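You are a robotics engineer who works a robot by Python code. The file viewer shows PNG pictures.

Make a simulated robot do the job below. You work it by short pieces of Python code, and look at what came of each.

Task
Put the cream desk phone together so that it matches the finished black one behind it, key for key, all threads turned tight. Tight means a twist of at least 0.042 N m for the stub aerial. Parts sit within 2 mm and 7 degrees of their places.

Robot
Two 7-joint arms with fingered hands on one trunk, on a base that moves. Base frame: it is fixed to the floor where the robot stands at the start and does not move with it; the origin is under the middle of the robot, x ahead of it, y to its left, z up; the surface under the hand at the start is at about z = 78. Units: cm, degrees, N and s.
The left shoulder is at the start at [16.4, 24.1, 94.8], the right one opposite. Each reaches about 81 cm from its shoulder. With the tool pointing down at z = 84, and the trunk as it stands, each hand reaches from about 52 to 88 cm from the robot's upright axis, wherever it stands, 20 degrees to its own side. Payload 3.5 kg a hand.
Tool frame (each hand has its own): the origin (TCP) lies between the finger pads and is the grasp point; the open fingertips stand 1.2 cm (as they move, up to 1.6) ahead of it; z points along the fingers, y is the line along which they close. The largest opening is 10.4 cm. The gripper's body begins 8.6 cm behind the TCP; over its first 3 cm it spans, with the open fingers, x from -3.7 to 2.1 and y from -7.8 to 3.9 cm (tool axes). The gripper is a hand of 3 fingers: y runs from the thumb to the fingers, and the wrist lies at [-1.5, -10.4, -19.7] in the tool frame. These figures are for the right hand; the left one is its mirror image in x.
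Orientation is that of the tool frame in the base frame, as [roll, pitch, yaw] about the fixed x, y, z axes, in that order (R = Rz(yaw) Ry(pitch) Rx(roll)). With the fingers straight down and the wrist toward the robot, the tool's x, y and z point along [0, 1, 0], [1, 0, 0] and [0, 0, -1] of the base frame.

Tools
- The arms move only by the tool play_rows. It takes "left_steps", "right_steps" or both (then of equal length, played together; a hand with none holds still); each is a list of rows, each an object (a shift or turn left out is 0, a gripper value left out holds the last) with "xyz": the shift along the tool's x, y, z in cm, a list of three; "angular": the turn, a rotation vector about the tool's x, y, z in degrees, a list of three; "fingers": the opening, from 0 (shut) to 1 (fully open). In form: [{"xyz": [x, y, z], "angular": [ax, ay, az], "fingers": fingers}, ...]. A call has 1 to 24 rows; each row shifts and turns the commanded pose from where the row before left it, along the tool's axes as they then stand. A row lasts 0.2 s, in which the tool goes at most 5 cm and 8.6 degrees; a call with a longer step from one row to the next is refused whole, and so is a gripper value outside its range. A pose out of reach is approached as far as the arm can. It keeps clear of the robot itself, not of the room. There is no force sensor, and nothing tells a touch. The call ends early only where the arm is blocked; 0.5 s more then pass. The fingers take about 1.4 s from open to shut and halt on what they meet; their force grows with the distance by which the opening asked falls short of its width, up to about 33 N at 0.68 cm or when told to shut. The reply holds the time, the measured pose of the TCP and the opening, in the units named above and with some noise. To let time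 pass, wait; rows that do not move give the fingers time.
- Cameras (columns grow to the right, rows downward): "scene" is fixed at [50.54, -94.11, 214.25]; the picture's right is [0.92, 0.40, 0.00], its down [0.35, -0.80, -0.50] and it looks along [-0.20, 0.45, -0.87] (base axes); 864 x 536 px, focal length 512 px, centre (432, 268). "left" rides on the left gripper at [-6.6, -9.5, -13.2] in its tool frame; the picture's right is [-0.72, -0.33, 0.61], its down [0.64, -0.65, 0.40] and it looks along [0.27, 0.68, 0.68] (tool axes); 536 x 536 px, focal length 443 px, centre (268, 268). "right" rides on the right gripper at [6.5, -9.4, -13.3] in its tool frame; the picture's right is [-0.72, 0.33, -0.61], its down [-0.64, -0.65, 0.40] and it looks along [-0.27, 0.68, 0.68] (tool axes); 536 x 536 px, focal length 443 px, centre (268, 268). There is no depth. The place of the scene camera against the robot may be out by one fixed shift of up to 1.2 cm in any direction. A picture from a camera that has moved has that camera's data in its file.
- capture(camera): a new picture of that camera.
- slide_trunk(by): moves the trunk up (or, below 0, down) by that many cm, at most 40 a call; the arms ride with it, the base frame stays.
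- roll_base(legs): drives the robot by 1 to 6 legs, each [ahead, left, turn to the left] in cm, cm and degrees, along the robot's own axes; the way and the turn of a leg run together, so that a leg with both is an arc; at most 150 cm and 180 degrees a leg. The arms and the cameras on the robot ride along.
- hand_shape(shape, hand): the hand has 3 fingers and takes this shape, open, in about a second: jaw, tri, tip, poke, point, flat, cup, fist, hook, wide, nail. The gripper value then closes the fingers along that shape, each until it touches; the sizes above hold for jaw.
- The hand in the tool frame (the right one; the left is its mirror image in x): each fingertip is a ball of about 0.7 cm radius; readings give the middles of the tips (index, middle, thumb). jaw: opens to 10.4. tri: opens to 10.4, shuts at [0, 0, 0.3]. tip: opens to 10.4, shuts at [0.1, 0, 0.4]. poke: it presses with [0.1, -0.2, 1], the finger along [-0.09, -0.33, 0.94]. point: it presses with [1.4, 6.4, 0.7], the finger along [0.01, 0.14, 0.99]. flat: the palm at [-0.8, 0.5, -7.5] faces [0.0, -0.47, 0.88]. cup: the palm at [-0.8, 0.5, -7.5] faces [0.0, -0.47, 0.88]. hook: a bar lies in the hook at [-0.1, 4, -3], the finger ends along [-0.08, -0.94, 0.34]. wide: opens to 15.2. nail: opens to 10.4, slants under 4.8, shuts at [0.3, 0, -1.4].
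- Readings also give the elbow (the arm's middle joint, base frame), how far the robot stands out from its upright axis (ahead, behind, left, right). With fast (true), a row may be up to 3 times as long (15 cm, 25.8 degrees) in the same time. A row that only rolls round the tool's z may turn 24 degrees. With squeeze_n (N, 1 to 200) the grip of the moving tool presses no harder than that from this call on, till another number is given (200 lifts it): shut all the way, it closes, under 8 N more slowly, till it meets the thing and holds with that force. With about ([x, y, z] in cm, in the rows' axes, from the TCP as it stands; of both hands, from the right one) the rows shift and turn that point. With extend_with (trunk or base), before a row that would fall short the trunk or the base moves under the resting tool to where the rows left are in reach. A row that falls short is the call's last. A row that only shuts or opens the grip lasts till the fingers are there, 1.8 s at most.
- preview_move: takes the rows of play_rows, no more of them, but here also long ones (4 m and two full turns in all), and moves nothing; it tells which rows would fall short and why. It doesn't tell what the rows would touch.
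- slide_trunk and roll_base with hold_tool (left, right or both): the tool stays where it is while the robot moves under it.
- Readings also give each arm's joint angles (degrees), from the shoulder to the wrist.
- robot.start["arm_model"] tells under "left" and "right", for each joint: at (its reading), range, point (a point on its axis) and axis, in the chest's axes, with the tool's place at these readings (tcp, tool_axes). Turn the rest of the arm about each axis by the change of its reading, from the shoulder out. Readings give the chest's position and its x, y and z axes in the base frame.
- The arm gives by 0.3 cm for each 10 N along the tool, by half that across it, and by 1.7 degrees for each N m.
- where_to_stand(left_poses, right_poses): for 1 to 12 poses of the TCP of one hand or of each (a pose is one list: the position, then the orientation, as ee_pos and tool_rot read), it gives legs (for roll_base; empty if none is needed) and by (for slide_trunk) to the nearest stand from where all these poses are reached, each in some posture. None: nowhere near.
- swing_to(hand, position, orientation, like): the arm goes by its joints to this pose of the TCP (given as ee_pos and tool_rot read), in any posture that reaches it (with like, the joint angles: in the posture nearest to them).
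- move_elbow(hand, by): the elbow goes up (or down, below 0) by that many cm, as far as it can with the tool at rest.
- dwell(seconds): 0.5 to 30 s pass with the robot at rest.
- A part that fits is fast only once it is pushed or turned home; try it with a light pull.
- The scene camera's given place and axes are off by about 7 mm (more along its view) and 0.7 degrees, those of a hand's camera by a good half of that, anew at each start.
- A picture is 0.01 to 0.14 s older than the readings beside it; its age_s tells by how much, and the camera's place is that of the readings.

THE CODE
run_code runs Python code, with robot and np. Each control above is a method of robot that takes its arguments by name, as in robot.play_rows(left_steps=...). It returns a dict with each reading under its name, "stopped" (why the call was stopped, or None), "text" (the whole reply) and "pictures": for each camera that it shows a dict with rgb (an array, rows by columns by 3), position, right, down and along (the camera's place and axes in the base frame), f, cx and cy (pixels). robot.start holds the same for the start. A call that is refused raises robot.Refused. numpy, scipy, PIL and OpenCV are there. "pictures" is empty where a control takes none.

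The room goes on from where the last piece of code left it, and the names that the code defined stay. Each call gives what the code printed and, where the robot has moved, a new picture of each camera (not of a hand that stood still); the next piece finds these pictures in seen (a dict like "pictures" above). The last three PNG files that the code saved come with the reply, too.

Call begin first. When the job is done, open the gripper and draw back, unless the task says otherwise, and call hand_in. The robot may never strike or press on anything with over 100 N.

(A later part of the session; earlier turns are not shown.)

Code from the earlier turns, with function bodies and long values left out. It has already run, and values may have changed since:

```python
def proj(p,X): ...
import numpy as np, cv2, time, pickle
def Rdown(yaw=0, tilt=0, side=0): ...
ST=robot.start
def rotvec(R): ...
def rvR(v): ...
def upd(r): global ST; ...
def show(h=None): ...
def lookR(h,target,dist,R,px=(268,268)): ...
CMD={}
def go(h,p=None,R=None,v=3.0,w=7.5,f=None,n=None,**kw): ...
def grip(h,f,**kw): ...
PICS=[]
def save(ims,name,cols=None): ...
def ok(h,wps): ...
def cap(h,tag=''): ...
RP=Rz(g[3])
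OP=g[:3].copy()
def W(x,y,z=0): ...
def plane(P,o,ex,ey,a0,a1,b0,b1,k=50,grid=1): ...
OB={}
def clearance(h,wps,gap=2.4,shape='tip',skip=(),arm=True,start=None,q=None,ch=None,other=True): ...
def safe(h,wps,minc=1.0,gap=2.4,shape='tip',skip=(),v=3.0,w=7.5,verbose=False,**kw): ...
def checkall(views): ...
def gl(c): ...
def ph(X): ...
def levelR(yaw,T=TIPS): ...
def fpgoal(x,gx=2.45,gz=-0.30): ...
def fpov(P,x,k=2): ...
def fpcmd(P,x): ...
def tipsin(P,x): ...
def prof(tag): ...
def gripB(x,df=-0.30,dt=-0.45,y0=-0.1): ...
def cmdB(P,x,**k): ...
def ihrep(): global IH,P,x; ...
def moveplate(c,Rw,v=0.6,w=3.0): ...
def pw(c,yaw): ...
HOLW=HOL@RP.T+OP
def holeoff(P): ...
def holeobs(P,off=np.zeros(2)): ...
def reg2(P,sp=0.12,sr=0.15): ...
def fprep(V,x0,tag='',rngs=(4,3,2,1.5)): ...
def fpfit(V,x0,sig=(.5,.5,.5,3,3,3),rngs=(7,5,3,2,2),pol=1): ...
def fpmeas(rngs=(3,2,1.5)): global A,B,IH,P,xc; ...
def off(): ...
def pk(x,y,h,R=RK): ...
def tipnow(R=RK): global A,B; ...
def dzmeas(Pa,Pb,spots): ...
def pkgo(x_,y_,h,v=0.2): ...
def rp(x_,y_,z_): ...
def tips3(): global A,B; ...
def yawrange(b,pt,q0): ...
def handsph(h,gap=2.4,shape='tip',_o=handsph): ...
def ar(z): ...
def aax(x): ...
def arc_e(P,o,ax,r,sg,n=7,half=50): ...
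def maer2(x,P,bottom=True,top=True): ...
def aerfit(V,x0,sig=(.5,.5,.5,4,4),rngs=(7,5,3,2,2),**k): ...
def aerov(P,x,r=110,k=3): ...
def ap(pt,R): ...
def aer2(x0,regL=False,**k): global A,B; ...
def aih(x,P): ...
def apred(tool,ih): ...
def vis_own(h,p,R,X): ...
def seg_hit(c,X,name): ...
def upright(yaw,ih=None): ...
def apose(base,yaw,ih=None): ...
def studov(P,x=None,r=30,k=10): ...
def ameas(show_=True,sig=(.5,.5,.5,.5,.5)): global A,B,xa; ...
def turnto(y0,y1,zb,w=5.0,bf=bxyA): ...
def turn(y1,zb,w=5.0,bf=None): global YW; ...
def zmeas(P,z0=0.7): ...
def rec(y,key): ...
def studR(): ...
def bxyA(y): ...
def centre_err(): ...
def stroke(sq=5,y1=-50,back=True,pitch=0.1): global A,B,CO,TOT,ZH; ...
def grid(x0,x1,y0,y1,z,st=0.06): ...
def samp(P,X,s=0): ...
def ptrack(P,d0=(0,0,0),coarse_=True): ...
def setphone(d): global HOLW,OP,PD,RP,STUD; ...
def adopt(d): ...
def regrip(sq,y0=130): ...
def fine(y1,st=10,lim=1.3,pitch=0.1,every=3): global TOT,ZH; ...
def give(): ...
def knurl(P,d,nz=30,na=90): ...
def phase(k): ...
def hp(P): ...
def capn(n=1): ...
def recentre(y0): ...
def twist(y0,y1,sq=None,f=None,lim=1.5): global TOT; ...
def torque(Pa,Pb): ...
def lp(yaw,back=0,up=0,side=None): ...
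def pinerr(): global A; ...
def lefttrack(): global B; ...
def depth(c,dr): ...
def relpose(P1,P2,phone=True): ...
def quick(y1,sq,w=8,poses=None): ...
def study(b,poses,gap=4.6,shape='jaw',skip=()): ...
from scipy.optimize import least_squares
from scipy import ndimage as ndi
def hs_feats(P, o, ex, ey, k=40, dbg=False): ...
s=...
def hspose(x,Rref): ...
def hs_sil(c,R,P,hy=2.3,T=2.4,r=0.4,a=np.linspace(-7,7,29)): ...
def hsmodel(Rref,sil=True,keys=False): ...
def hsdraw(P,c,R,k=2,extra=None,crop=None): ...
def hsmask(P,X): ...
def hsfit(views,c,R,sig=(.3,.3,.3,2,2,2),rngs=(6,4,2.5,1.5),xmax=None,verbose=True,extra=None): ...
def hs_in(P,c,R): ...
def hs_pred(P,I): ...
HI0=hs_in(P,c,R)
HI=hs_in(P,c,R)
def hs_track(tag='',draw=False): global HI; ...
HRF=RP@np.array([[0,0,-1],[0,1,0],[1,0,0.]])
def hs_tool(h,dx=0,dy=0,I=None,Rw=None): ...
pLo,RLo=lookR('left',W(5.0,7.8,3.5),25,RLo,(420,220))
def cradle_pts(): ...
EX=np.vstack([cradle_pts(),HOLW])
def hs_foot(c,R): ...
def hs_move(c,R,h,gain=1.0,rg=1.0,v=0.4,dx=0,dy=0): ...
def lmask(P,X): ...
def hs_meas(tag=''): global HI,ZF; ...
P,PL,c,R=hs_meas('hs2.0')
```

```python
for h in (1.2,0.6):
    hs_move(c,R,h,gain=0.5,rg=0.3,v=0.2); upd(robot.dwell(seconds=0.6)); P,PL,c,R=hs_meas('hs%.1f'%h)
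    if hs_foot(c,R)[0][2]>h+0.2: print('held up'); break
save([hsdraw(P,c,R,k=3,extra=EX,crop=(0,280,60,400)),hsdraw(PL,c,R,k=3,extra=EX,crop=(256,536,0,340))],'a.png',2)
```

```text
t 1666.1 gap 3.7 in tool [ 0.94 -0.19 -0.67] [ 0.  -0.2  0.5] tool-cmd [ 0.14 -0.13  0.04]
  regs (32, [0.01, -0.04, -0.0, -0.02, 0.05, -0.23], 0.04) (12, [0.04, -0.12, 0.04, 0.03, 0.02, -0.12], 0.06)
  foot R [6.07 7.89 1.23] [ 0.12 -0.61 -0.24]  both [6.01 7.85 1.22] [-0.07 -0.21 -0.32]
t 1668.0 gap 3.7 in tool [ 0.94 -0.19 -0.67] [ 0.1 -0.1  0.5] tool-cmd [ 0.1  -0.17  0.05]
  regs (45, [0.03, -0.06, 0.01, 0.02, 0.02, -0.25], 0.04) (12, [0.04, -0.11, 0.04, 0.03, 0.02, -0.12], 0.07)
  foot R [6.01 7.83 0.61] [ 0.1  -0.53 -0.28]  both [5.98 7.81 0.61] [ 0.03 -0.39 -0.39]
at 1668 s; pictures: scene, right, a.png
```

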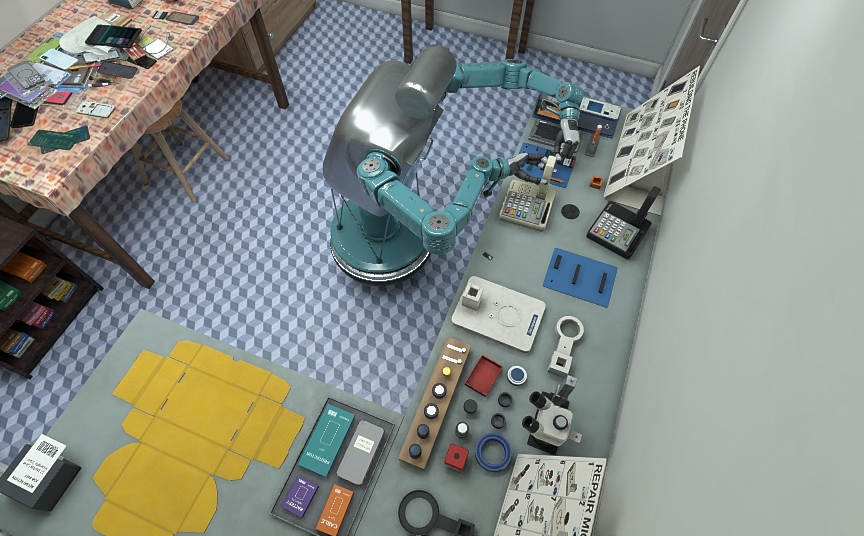

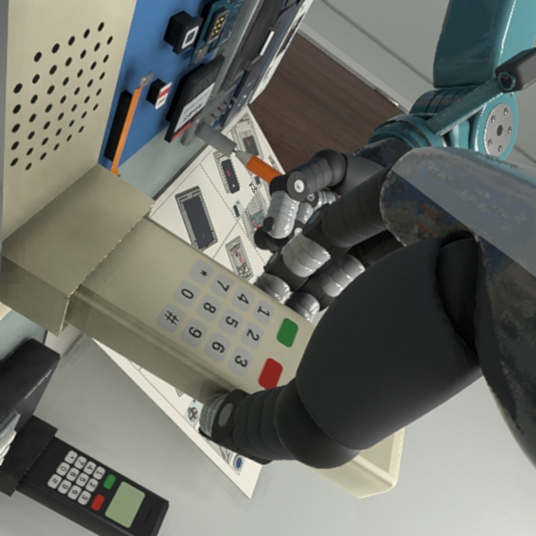

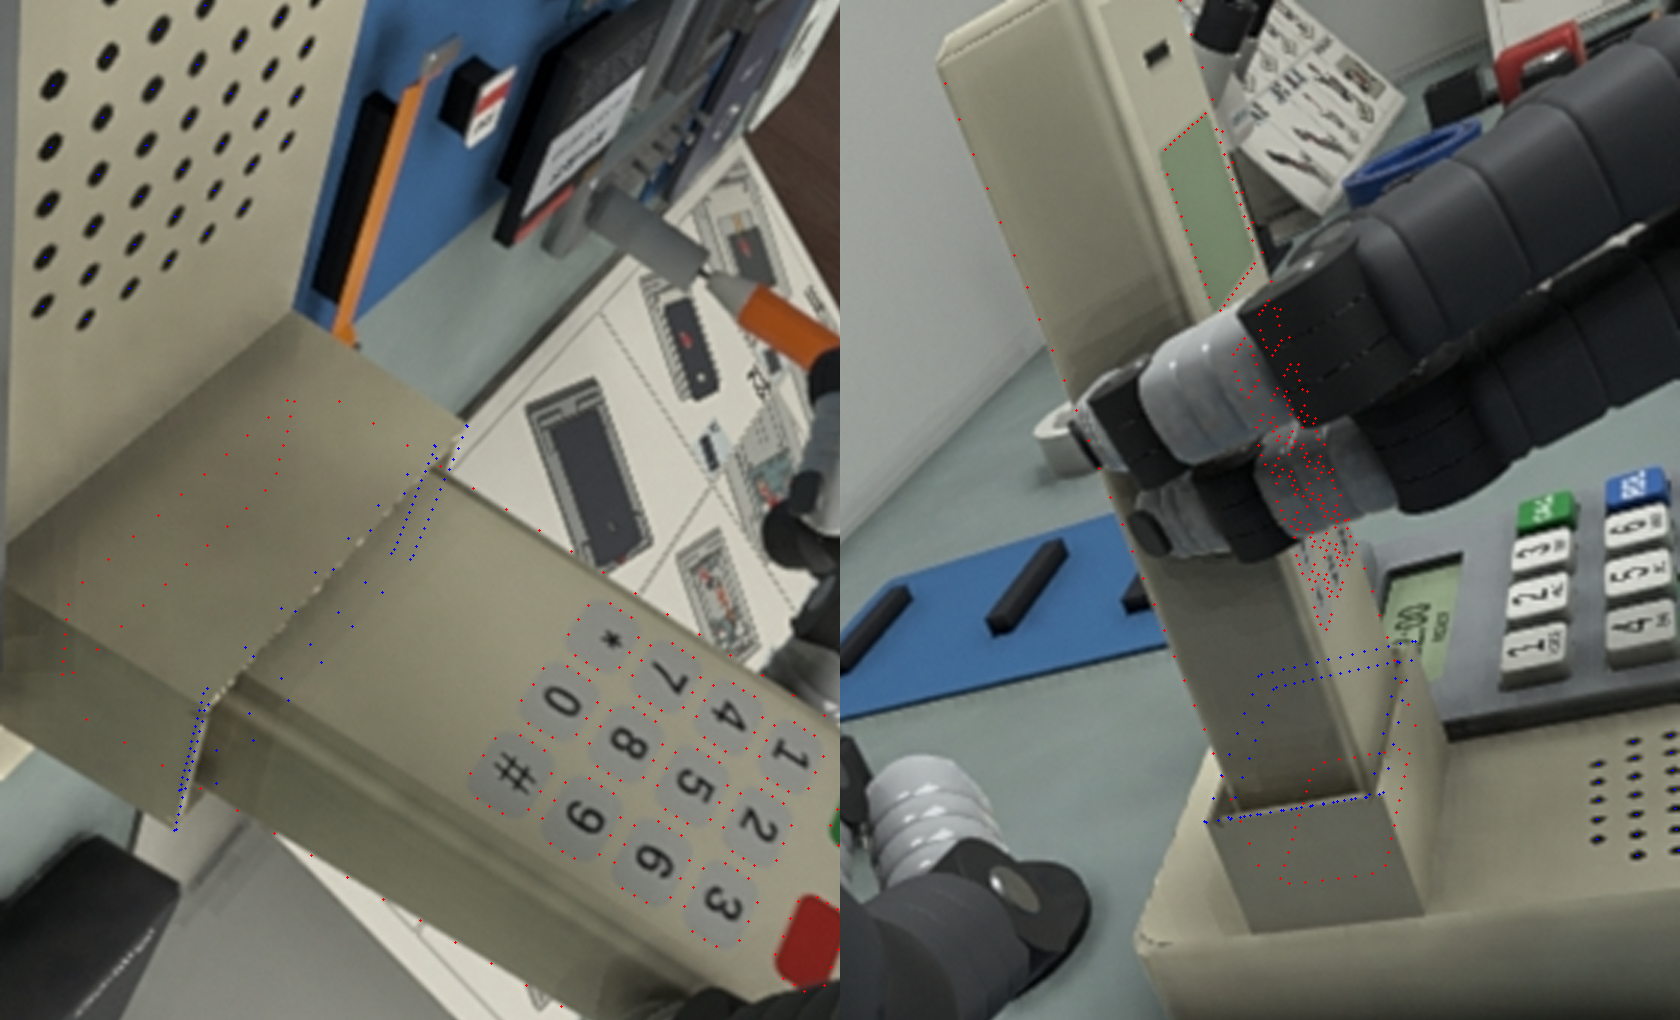

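```python
def blob(P,X,kind,r=14):
    u=proj(P,X); 
    if not(15<u[0]<520 and 10<u[1]<525): return None
    a=P['rgb'].astype(float); s=a.sum(2)+1
    sc=(a[...,0]-np.maximum(a[...,1],a[...,2])) if kind=='red' else (a[...,1]-np.maximum(a[...,0],a[...,2]))
    x0,y0=int(max(u[0]-r*2,0)),int(max(u[1]-r*2,0)); w=sc[y0:int(u[1]+r*2),x0:int(u[0]+r*2)]
    if w.max()<35: return None
    lab,nn=ndi.label(w>0.5*w.max()); j=lab[np.unravel_index(w.argmax(),w.shape)]; m=ndi.binary_dilation(lab==j,iterations=1)
    cy,cx=ndi.center_of_mass(np.clip(w,0,0.8*w.max())*m); return np.array([x0+cx+.5,y0+cy+.5])
bh=OB['blackhs']; guess=np.array([bh[0][0],bh[0][1],90.1])+bh[2]@[-1.2,-1,0]
Vs=[PICS[205],PICS[206]]+[Q for Q in PICS[-40:] if Q['cam']=='right']
obs=[(Q,blob(Q,guess,'red')) for Q in Vs]; obs=[(Q,u) for Q,u in obs if u is not None and np.linalg.norm(u-proj(Q,guess))<18]
s=least_squares(lambda X:np.concatenate([proj(Q,X)-u for Q,u in obs]),guess,loss='soft_l1'); print(s.x.round(2),'foot above top plane',round(s.x[2]-9.0-OP[2],2)); print([(Q['id'],Q['tag'],r.round(1).tolist()) for (Q,u),r in zip(obs,s.fun.reshape(-1,2))])
```

```text
Traceback (most recent call last):
  File "code237", line 13, in <module>
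    s=least_squares(lambda X:np.concatenate([proj(Q,X)-u for Q,u in obs]),guess,loss='soft_l1'); print(s.x.round(2),'foot above top plane',round(s.x[2]-9.0-OP[2],2)); print([(Q['id'],Q['tag'],r.round(1).tolist()) for (Q,u),r in zip(obs,s.fun.reshape(-1,2))])
  File "code237", line 13, in <lambda>
    s=least_squares(lambda X:np.concatenate([proj(Q,X)-u for Q,u in obs]),guess,loss='soft_l1'); print(s.x.round(2),'foot above top plane',round(s.x[2]-9.0-OP[2],2)); print([(Q['id'],Q['tag'],r.round(1).tolist()) for (Q,u),r in zip(obs,s.fun.reshape(-1,2))])
                             ~~~~~~~~~~~~~~^^^^^^^^^^^^^^^^^^^^^^^^^^^^^^
ValueError: need at least one array to concatenate
at 1668 s; pictures: none, as the robot has not moved
```

```python
print([(Q['id'],Q['tag'],Q['cam']) for Q in PICS[-32:]])
Qc=[Q for Q in PICS if Q['cam']=='right' and abs(Q['st']['robot x, y, heading'][0]+21.9)<0.1 and abs(Q['st']['robot x, y, heading'][1]-16.08)<0.1][0]
seed=[(PICS[205],np.array([668-536,23.])),(PICS[206],np.array([1190-1072,14.])),(Qc,np.array([196,78.])),(P,np.array([98,502.]))]
s=least_squares(lambda X:np.concatenate([proj(Q,X)-u for Q,u in seed]),guess,loss='soft_l1'); print(s.x.round(2),s.fun.round(1)); guess=s.x
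for kind,gs in (('red',guess),('green',guess+bh[2]@[0,2,0])):
    obs=[(Q,blob(Q,gs,kind,r=9)) for Q in Vs]; obs=[(Q,u) for Q,u in obs if u is not None and np.linalg.norm(u-proj(Q,gs))<8]
    s=least_squares(lambda X:np.concatenate([proj(Q,X)-u for Q,u in obs]),gs,loss='soft_l1'); print(kind,s.x.round(2),'foot above top plane',round(s.x[2]-9.0-OP[2],2)); print([(Q['id'],Q['tag'],r.round(1).tolist()) for (Q,u),r in zip(obs,s.fun.reshape(-1,2))])
```

```text
[(694, 'hs3', 'right'), (695, 'hs_hover', 'right'), (696, 'hs_down', 'right'), (697, 'hs_closed', 'right'), (698, '', 'right'), (699, '', 'right'), (700, '', 'right'), (701, '', 'right'), (702, '', 'right'), (703, '', 'right'), (704, '', 'right'), (705, '', 'right'), (706, '', 'right'), (707, '', 'right'), (708, '', 'right'), (709, '', 'right'), (710, '', 'right'), (711, 'hsL0', 'left'), (712, 'hsR1', 'right'), (713, 'hsL1', 'left'), (714, 'hs3', 'right'), (715, 'hs3L', 'left'), (716, 'hs3b', 'right'), (717, 'hs3bL', 'left'), (718, 'hs2.8', 'right'), (719, 'hs2.8L', 'left'), (720, 'hs2.0', 'right'), (721, 'hs2.0L', 'left'), (722, 'hs1.2', 'right'), (723, 'hs1.2L', 'left'), (724, 'hs0.6', 'right'), (725, 'hs0.6L', 'left')]
[72.06 17.71 90.1 ] [-0.3  0.   0.2  1.1  1.  -0.7  1.1 -0.7]
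red [72.08 17.69 90.04] foot above top plane -0.04
[(205, 'black', [0.7, 1.6]), (206, 'black', [0.9, -0.1]), (708, '', [1.0, -0.4]), (712, 'hsR1', [-0.8, 0.4]), (714, 'hs3', [-0.3, 0.3]), (716, 'hs3b', [0.4, -0.5]), (718, 'hs2.8', [0.4, -0.5]), (720, 'hs2.0', [0.4, -1.2]), (722, 'hs1.2', [0.4, -1.3]), (724, 'hs0.6', [0.4, -1.3])]
green [72.46 19.59 90.05] foot above top plane -0.03
[(708, '', [1.2, 0.1]), (709, '', [-0.2, 0.7]), (712, 'hsR1', [-0.9, 0.7]), (714, 'hs3', [-0.4, 0.7]), (716, 'hs3b', [0.3, -0.1]), (718, 'hs2.8', [0.3, 0.0]), (720, 'hs2.0', [0.3, -0.7]), (722, 'hs1.2', [0.3, -0.9]), (724, 'hs0.6', [0.3, -0.9])]
at 1668 s; pictures: none, as the robot has not moved
```

```python
hs_move(c,R,0.2,gain=0.3,rg=0.2,v=0.15); upd(robot.dwell(seconds=0.6)); P,PL,c,R=hs_meas('hs0.2')
for i in range(3):
    cur=CMD['right']; go('right',cur[0]+[0,0,-0.15],cur[1],v=0.1); upd(robot.dwell(seconds=0.6)); P,PL,c,R=hs_meas('hsdn%d'%i)
save([hsdraw(P,c,R,k=3,extra=EX,crop=(0,280,60,400)),hsdraw(PL,c,R,k=3,extra=EX,crop=(256,536,0,340))],'a.png',2)
```

```text
t 1669.4 gap 3.7 in tool [ 0.94 -0.19 -0.68] [ 0.1 -0.   0.4] tool-cmd [ 0.13 -0.17  0.1 ]
  regs (45, [-0.04, -0.03, 0.02, -0.03, 0.02, -0.14], 0.04) (12, [0.03, -0.1, 0.05, 0.04, 0.02, -0.11], 0.07)
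  foot R [6.   7.81 0.25] [-0.06 -0.13 -0.  ]  both [5.97 7.79 0.25] [-0.13  0.01 -0.13]
t 1670.8 gap 3.7 in tool [ 0.94 -0.2  -0.69] [ 0.2 -0.1  0.4] tool-cmd [ 0.16 -0.16 -0.01]
  regs (45, [0.01, 0.11, 0.02, -0.02, -0.01, -0.18], 0.04) (12, [0.03, -0.1, 0.05, 0.03, 0.02, -0.12], 0.08)
  foot R [ 6.02  7.81 -0.  ] [-0.08 -0.2  -0.02]  both [ 6.01  7.8  -0.01] [-0.11 -0.13 -0.12]
t 1672.0 gap 3.7 in tool [ 0.9  -0.2  -0.69] [ 0.1 -0.1  0.4] tool-cmd [ 0.14 -0.17  0.1 ]
  regs (45, [0.05, 0.02, -0.02, -0.04, 0.01, -0.23], 0.04) (12, [0.03, -0.1, 0.07, 0.01, 0.03, -0.07], 0.06)
  foot R [ 6.03  7.81 -0.  ] [-0.07 -0.3   0.02]  both [ 6.02  7.8  -0.01] [-0.07 -0.3  -0.06]
t 1673.2 gap 3.7 in tool [ 0.86 -0.19 -0.68] [ 0.1 -0.1  0.3] tool-cmd [ 0.12 -0.17  0.2 ]
  regs (45, [0.0, 0.02, -0.03, -0.04, 0.02, -0.27], 0.05) (12, [0.03, -0.07, 0.03, 0.01, -0.02, -0.09], 0.07)
  foot R [ 6.03  7.82 -0.01] [-0.01 -0.41  0.04]  both [ 6.01  7.81 -0.01] [-0.02 -0.36 -0.05]
at 1673 s; pictures: scene, right, a.png
```

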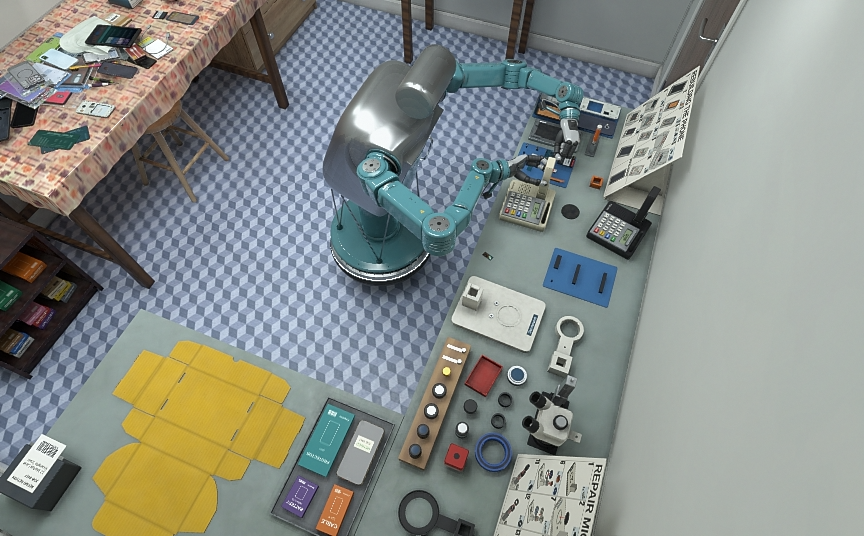

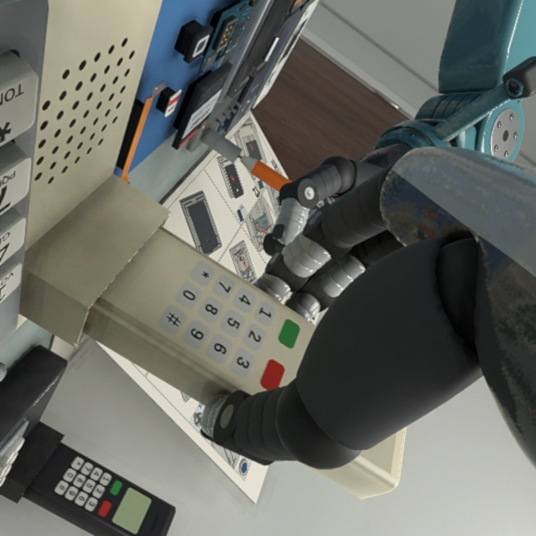

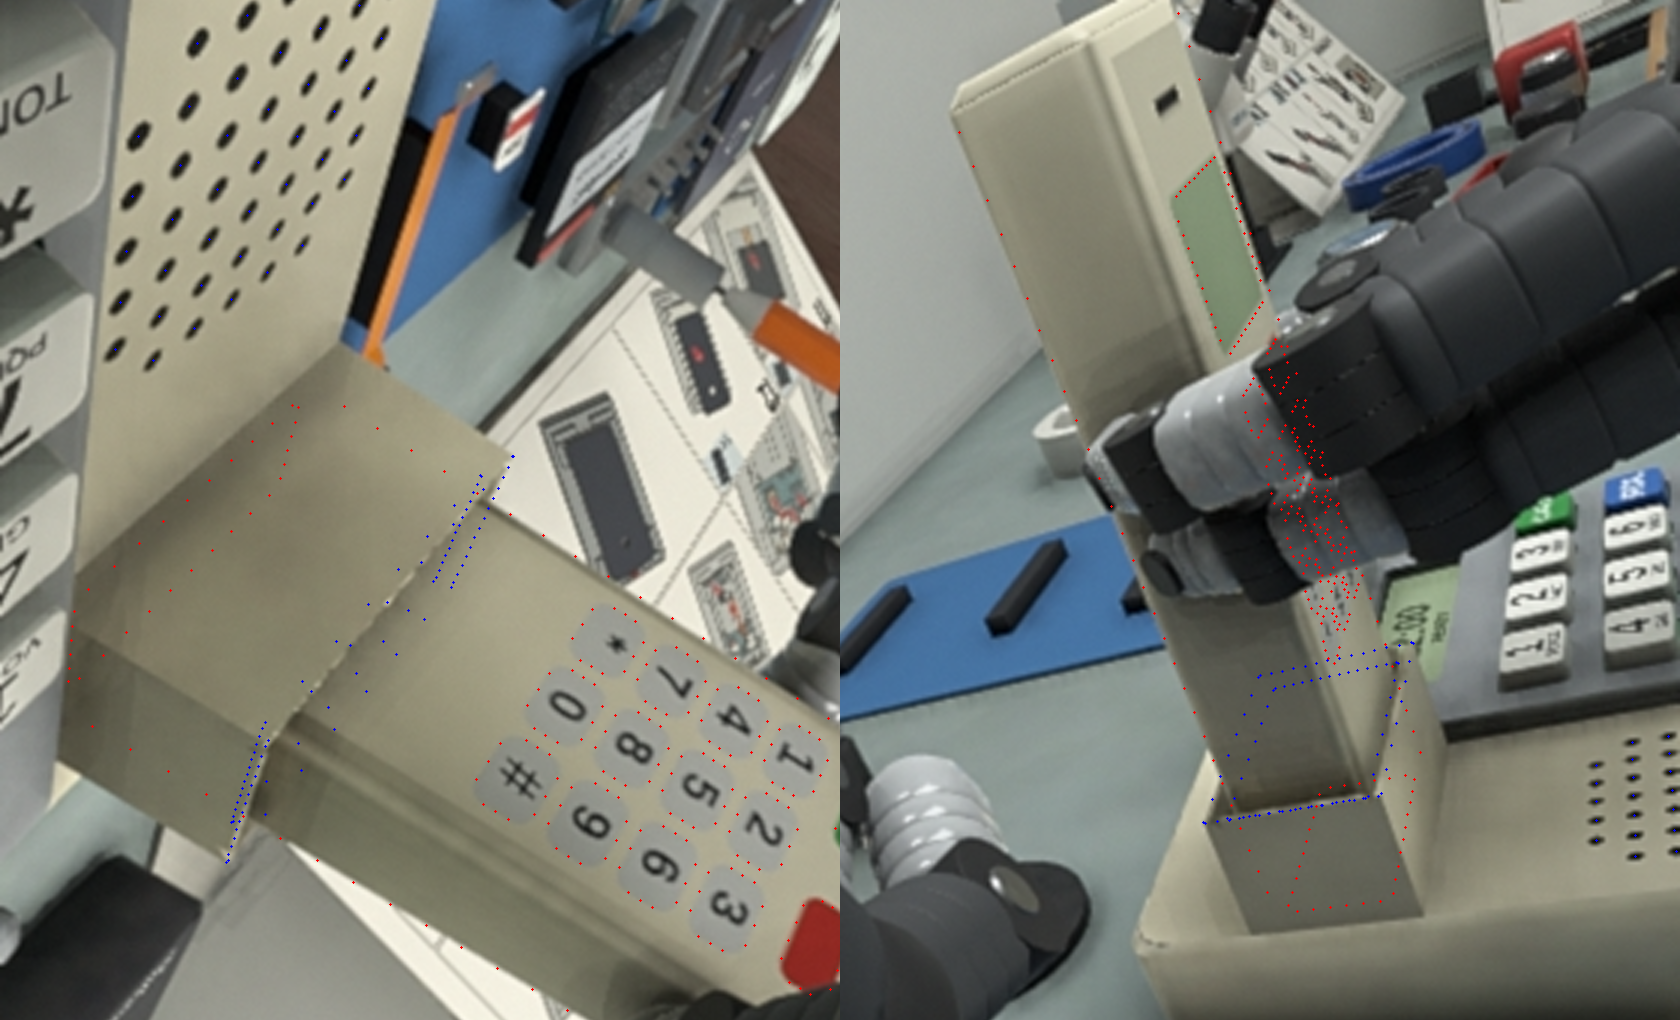

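```python
base_cmd=(CMD['right'][0].copy(),CMD['right'][1].copy())
go('right',base_cmd[0]+[0,0,-0.2],base_cmd[1],v=0.1); upd(robot.dwell(seconds=1.0)); P,PL,c,R=hs_meas('hspress')
go('right',base_cmd[0]+[0,0,0.3],base_cmd[1],v=0.15); upd(robot.dwell(seconds=0.6)); P,PL,c,R=hs_meas('hsneutral')
go('right',base_cmd[0]+[0,0,0.5],base_cmd[1],v=0.1); upd(robot.dwell(seconds=0.6)); P,PL,c,R=hs_meas('hspull')
```

```text
t 1674.8 gap 3.68 in tool [ 0.85 -0.19 -0.69] [ 0.1 -0.1  0.5] tool-cmd [ 0.1  -0.2   0.39]
  regs (45, [-0.07, -0.04, 0.03, -0.07, 0.05, -0.24], 0.04) (12, [0.03, -0.06, 0.03, 0.0, -0.04, -0.11], 0.06)
  foot R [ 6.03  7.82 -0.02] [ 0.18 -0.46  0.  ]  both [ 6.01  7.81 -0.02] [ 0.18 -0.44 -0.08]
t 1676.4 gap 3.74 in tool [ 0.98 -0.19 -0.67] [ 0.1 -0.2  1.3] tool-cmd [ 0.09 -0.2   0.05]
  regs (45, [-0.02, -0.0, 0.03, 0.01, 0.03, -0.18], 0.04) (12, [0.05, -0.05, 0.03, 0.03, -0.03, -0.13], 0.07)
  foot R [5.98 7.89 0.02] [ 0.73 -0.33 -0.09]  both [5.97 7.88 0.02] [ 0.73 -0.31 -0.15]
t 1677.7 gap 3.74 in tool [ 0.98 -0.19 -0.68] [0.1 0.  1.3] tool-cmd [ 0.16 -0.2   0.06]
  regs (45, [0.03, 0.0, 0.02, -0.01, 0.08, -0.19], 0.04) (12, [0.06, -0.08, 0.02, 0.05, 0.01, -0.16], 0.07)
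  foot R [6.01 7.89 0.23] [ 0.75 -0.06 -0.13]  both [6.   7.88 0.23] [ 0.68  0.06 -0.17]
at 1678 s; pictures: scene, right
```

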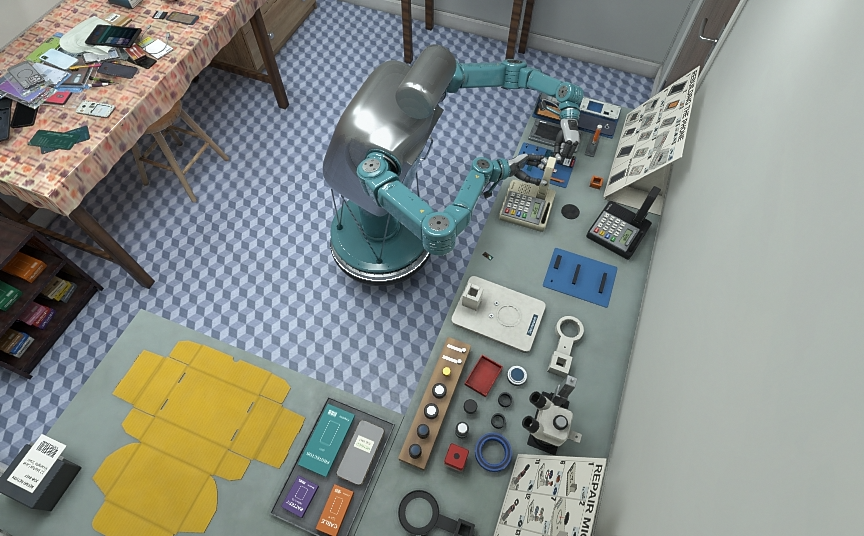

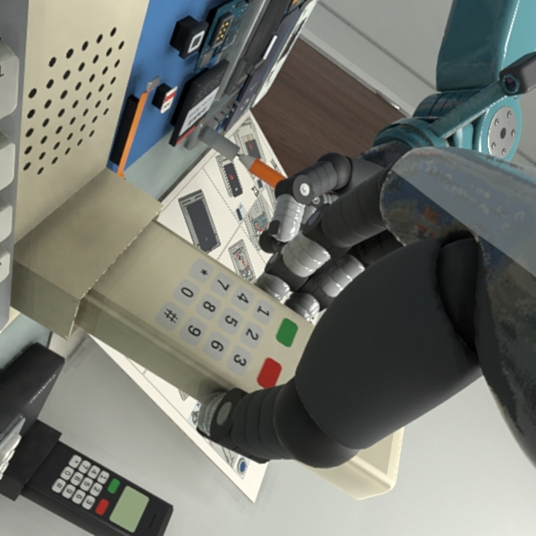

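```python
go('right',base_cmd[0]+[0,0,0.2],base_cmd[1],v=0.1); upd(robot.dwell(seconds=0.6)); P,PL,c,R=hs_meas('hsdown2')
grip('right',0.5); upd(robot.dwell(seconds=0.5)); grip('right',0.64); upd(robot.dwell(seconds=1.0)); P,PL,c,R=hs_meas('hsrel'); print(ST['right_fingertips'])
tp,tR=P['tool']; tips=np.array(ST['right_fingertips'])@tR.T+tp; print(((tips-c)@R).round(2))
```

```text
t 1679.2 gap 3.73 in tool [ 0.95 -0.2  -0.69] [0.2 0.1 0.8] tool-cmd [ 0.19 -0.2   0.11]
  regs (45, [0.01, 0.05, 0.06, -0.02, 0.02, -0.22], 0.05) (12, [0.05, -0.1, 0.01, 0.05, 0.02, -0.13], 0.07)
  foot R [6.02 7.81 0.  ] [ 0.28  0.02 -0.11]  both [6.02 7.81 0.  ] [ 0.27  0.04 -0.14]
t 1682.7 gap 6.58 in tool [ 1.01 -0.19 -0.71] [ 0.1 -0.2  0.7] tool-cmd [ 0.18 -0.21  0.15]
  regs (45, [0.01, 0.04, 0.09, -0.04, 0.07, -0.2], 0.05) (12, [0.06, -0.08, 0.02, 0.05, 0.03, -0.15], 0.07)
  foot R [ 6.01  7.81 -0.01] [ 0.17 -0.32 -0.  ]  both [ 6.01  7.81 -0.01] [ 0.18 -0.32 -0.06]
[[0.6, 3.99, 0.42], [-1.08, 4.01, 0.41], [-0.01, -4.0, 0.24]]
[[ 0.1   4.18 -1.2 ]
 [ 1.74  4.22 -1.55]
 [ 0.84 -3.8  -1.15]]
at 1683 s; pictures: scene, right
```

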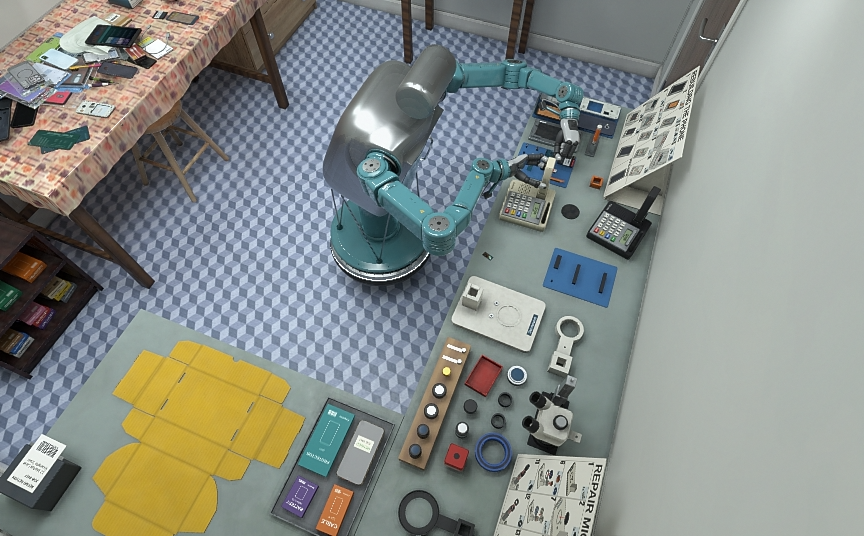

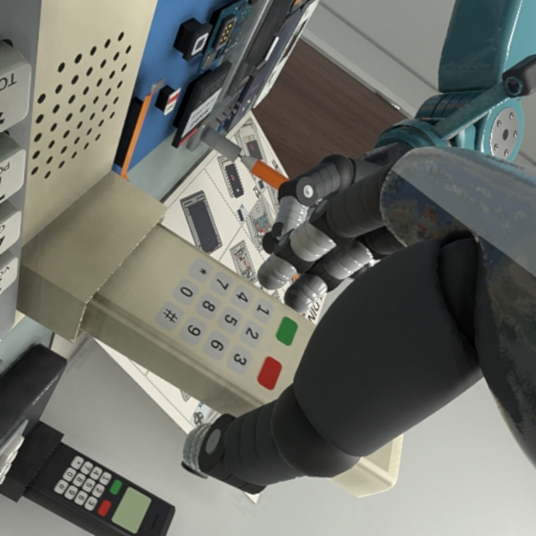

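```python
OB['hs']=(W(5.99,7.835,7.5),np.array([1.2,2.3,7.5]),RP.copy())
cur=CMD['right']; zt=cur[1][:,2]
w1=[(cur[0]-zt*4.5+[0,0,0.5],cur[1],0.8)]; w2=[(cur[0]-zt*6+[0,-1,8],cur[1])]
print(ok('right',[w[:2] for w in w1]+w2)); print(clearance('right',[w[:2] for w in w1]+w2,gap=6.6,shape='jaw'))
safe('right',w1,gap=6.6,shape='jaw',minc=0.4); safe('right',w2,gap=6.6,shape='jaw',minc=1.5,v=2)
upd(robot.dwell(seconds=0.6)); PL=cap('left','after'); print(reg2(PL)); show()
c2,R2=hsfit([PL],c,R,rngs=(3,2,1.5),extra=lambda Q,X:(X-OP)[:,2]>3.2); print([a.round(2) for a in hs_foot(c2,R2)])
```

```text
(True, 'every row is in reach\nright fingertips at the last pose, as now bent (base frame): [[35.9, 20.1, 97.8], [36.2, 20.2, 99.5], [36.4, 12.0, 98.5]]')
[(0.66, 'hs', 0), (4.81, 'cradle', 17), (5.38, 'phone', 54), (5.56, 'fplate', 54)]
(12, [0.05, -0.08, 0.02, 0.02, 0.01, -0.14], 0.07)
left [43.83, 28.24, 85.75] [154.8, 18.3, 31.5] gap 0.01 q [94.2, 44.4, -54.2, 88.2, 109.0, -56.2, -15.7] elb [16.45, 59.6, 88.99]
right [35.84, 16.01, 98.6] [-177.5, 77.9, -174.2] gap 6.58 q [137.3, 36.3, -91.6, 134.5, 31.3, -56.2, 5.5] elb [18.52, -23.49, 105.15]
 hsfit d [ 0.    0.06  0.04 -0.21  0.39  0.13] rms 0.28 161
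[array([5.97, 7.9 , 0.02]), array([0.38, 0.07, 0.07])]
at 1686 s; pictures: scene, right
```

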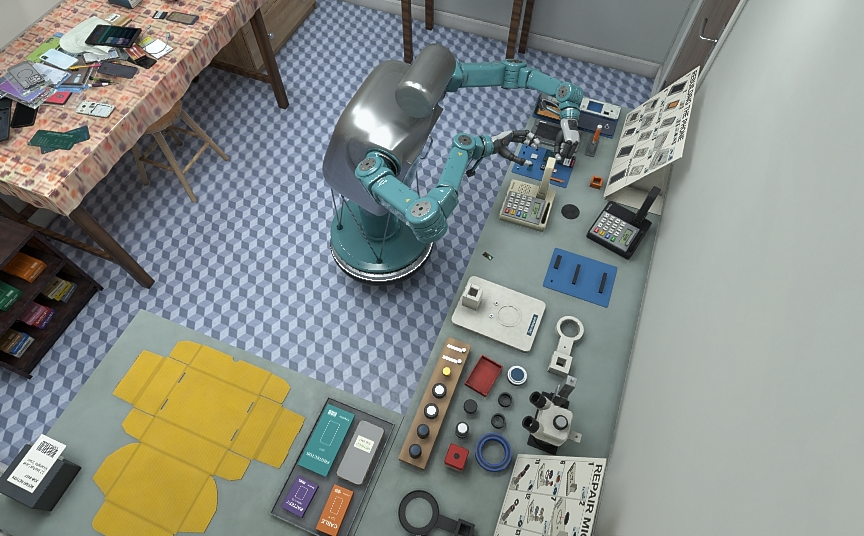

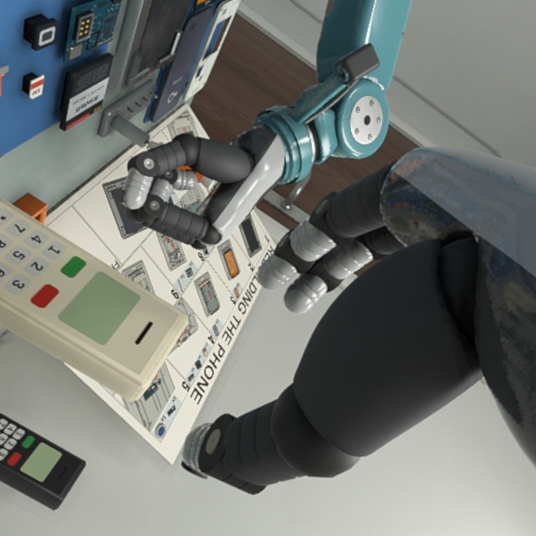

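```python
wl=[(pLo+[-1,2,6],RLo),(np.array([36,35,102.]),Rdown(-42,18,-12)),(np.array([24,42,104.]),Rdown(-30,10,0))]
safe('left',wl,gap=0.5,shape='jaw',minc=2.5,verbose=True)
cur=CMD['right']
pv,Rv=lookR('right',W(2.5,2.5,1),29,Rdown(-20,-5,0),(135,240)); print(pv.round(1))
wv=[(cur[0]+[-2,-6,6],Rdown(70,0,-55)),(np.array([38,-2,106.]),Rdown(25,0,-20)),(pv+[0,-2,8],Rv),(pv,Rv)]
print(ok('right',wv)); print(clearance('right',wv,gap=6.6,shape='jaw'))
```

```text
clear [(5.2, 'driver', 29), (7.5, 'table', 0), (7.54, 'hs', 11), (7.84, 'cradle', 10)]
[30.3  8.4 92.8]
(True, 'every row is in reach\nright fingertips at the last pose, as now bent (base frame): [[34.3, 7.5, 92.1], [33.7, 5.9, 92.1], [26.5, 9.7, 92.9]]')
[(5.18, 'hs', 17), (9.26, 'keys', 30), (9.74, 'fplate', 30), (9.76, 'aer', 21)]
at 1690 s; pictures: scene, left
```

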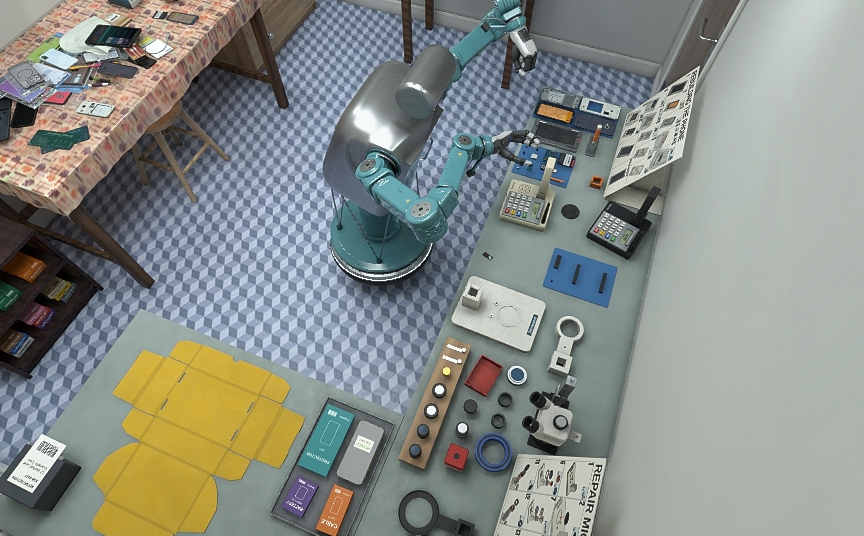

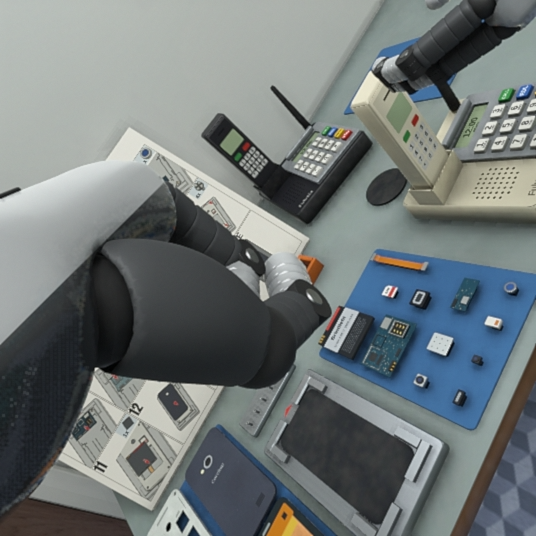

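```python
safe('right',wv,gap=6.6,shape='jaw',minc=3,v=2.5)
upd(robot.dwell(seconds=0.6)); PV=cap('right','final1'); print(reg2(PV))
ob=OB['black']; print(ob[0],np.degrees(np.arctan2(ob[2][1,0],ob[2][0,0])))
Rb=ob[2]; Ob=np.array([ob[0][0],ob[0][1],OP[2]])-Rb@[2.6,2.72,0]
A=plane(PV,W(0,0,1.0),RP@[0,-1,0],RP@[-1,0,0],-7,7,-10,6,k=45,grid=0)
B=plane(PICS[205],Ob+[0,0,1.0],Rb@[0,-1,0],Rb@[-1,0,0],-7,7,-10,6,k=45,grid=0)
save([A,B],'a.png',2)
```

```text
(33, [-0.0, -0.01, -0.03, -0.0, -0.0, -0.2], 0.06)
[68.783 14.482 76.15 ] -12.800000000000002
at 1696 s; pictures: scene, right, a.png
```

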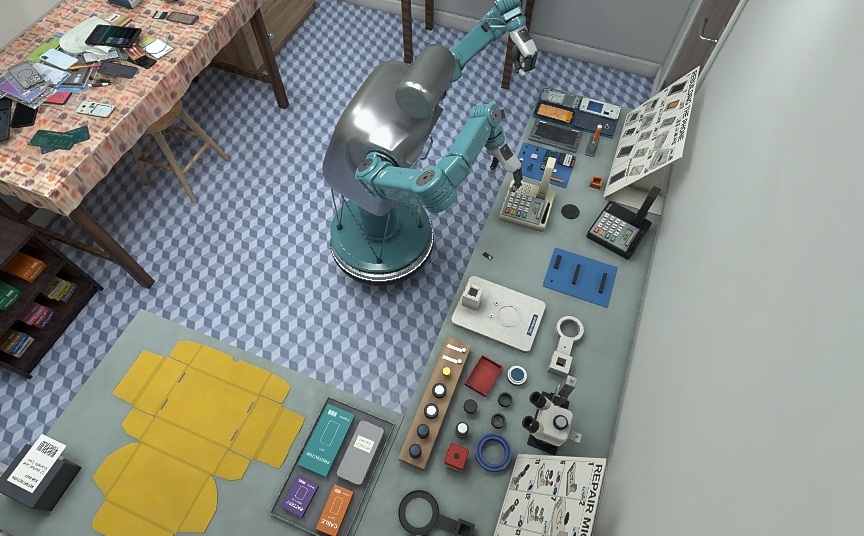

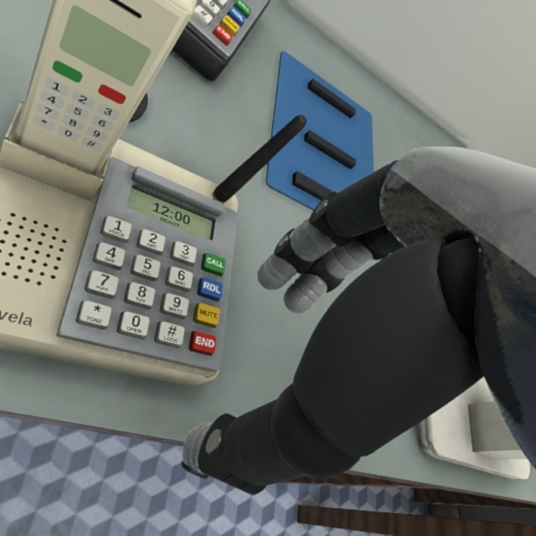

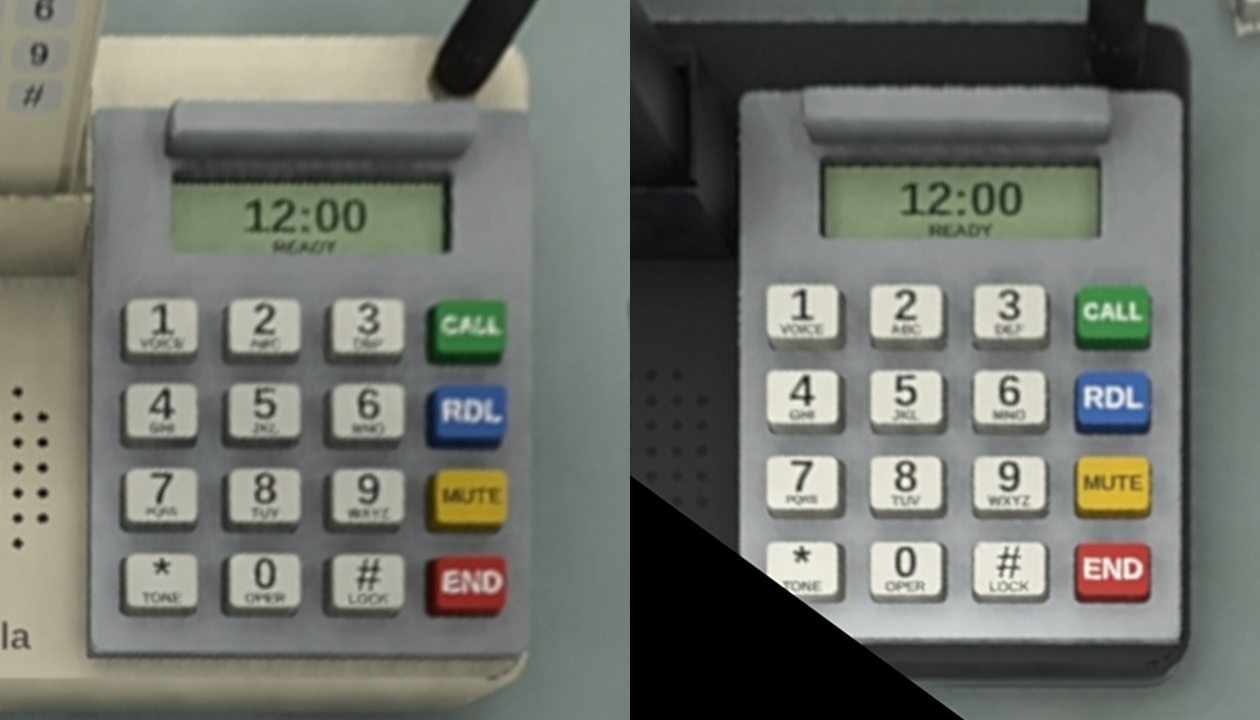

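```python
try: checkall([PV])
except Exception as e: print('checkall',e)
Qc=PICS[708]; PLf=cap('left','finalL')
def upright(Q,base,z0=80,z1=93,k=60):
    d=np.array(Q['position'])-base; d[2]=0; d/=np.linalg.norm(d); ex=np.cross([0,0,1],d)
    return plane(Q,np.array([base[0],base[1],0.]),ex,np.array([0,0,-1.]),-1.5,1.5,-z1,-z0,k=k,grid=1)
sc=W(8.99,-3.55,0); sb=Ob+Rb@[8.99,-3.55,0]; print(sc.round(2),sb.round(2))
save([upright(PV,sc),upright(PICS[711],sc),upright(PICS[205],sb),upright(PICS[206],sb),upright(Qc,sb),upright(PLf,sb)],'a.png',6)
```

```text
doubtful: []
[45.72  6.09 81.08] [73.63  6.95 81.08]
at 1696 s; pictures: a.png
```

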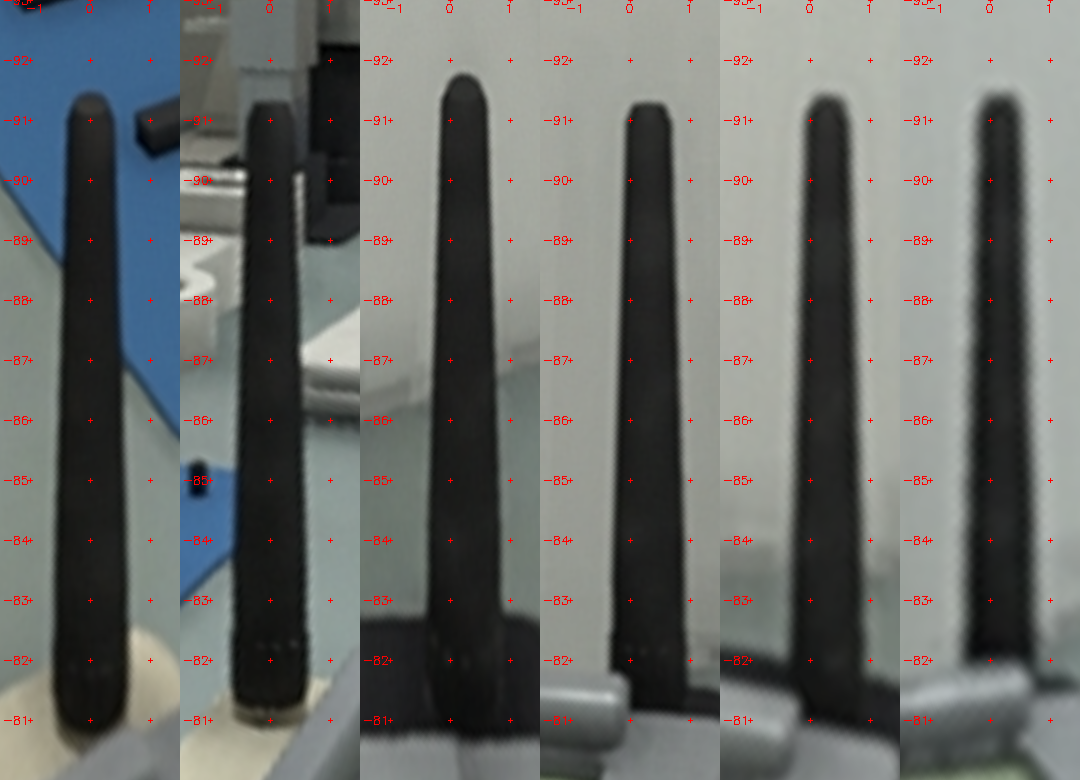

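```python
S0=robot.start['pictures']['scene']['rgb']; S1=robot.capture(camera='scene')['pictures']['scene']['rgb']
def cr(S,x0,x1,y0,y1,k): return cv2.resize(np.ascontiguousarray(S[y0:y1,x0:x1]),None,fx=k,fy=k,interpolation=cv2.INTER_CUBIC)
save([cr(S0,400,700,70,536,2.5),cr(S1,400,700,70,536,2.5)],'a.png',2)
save([cr(S0,535,635,235,320,8),cr(S1,535,635,235,320,8)],'b.png',2)
```

```text
at 1696 s; pictures: a.png, b.png
```

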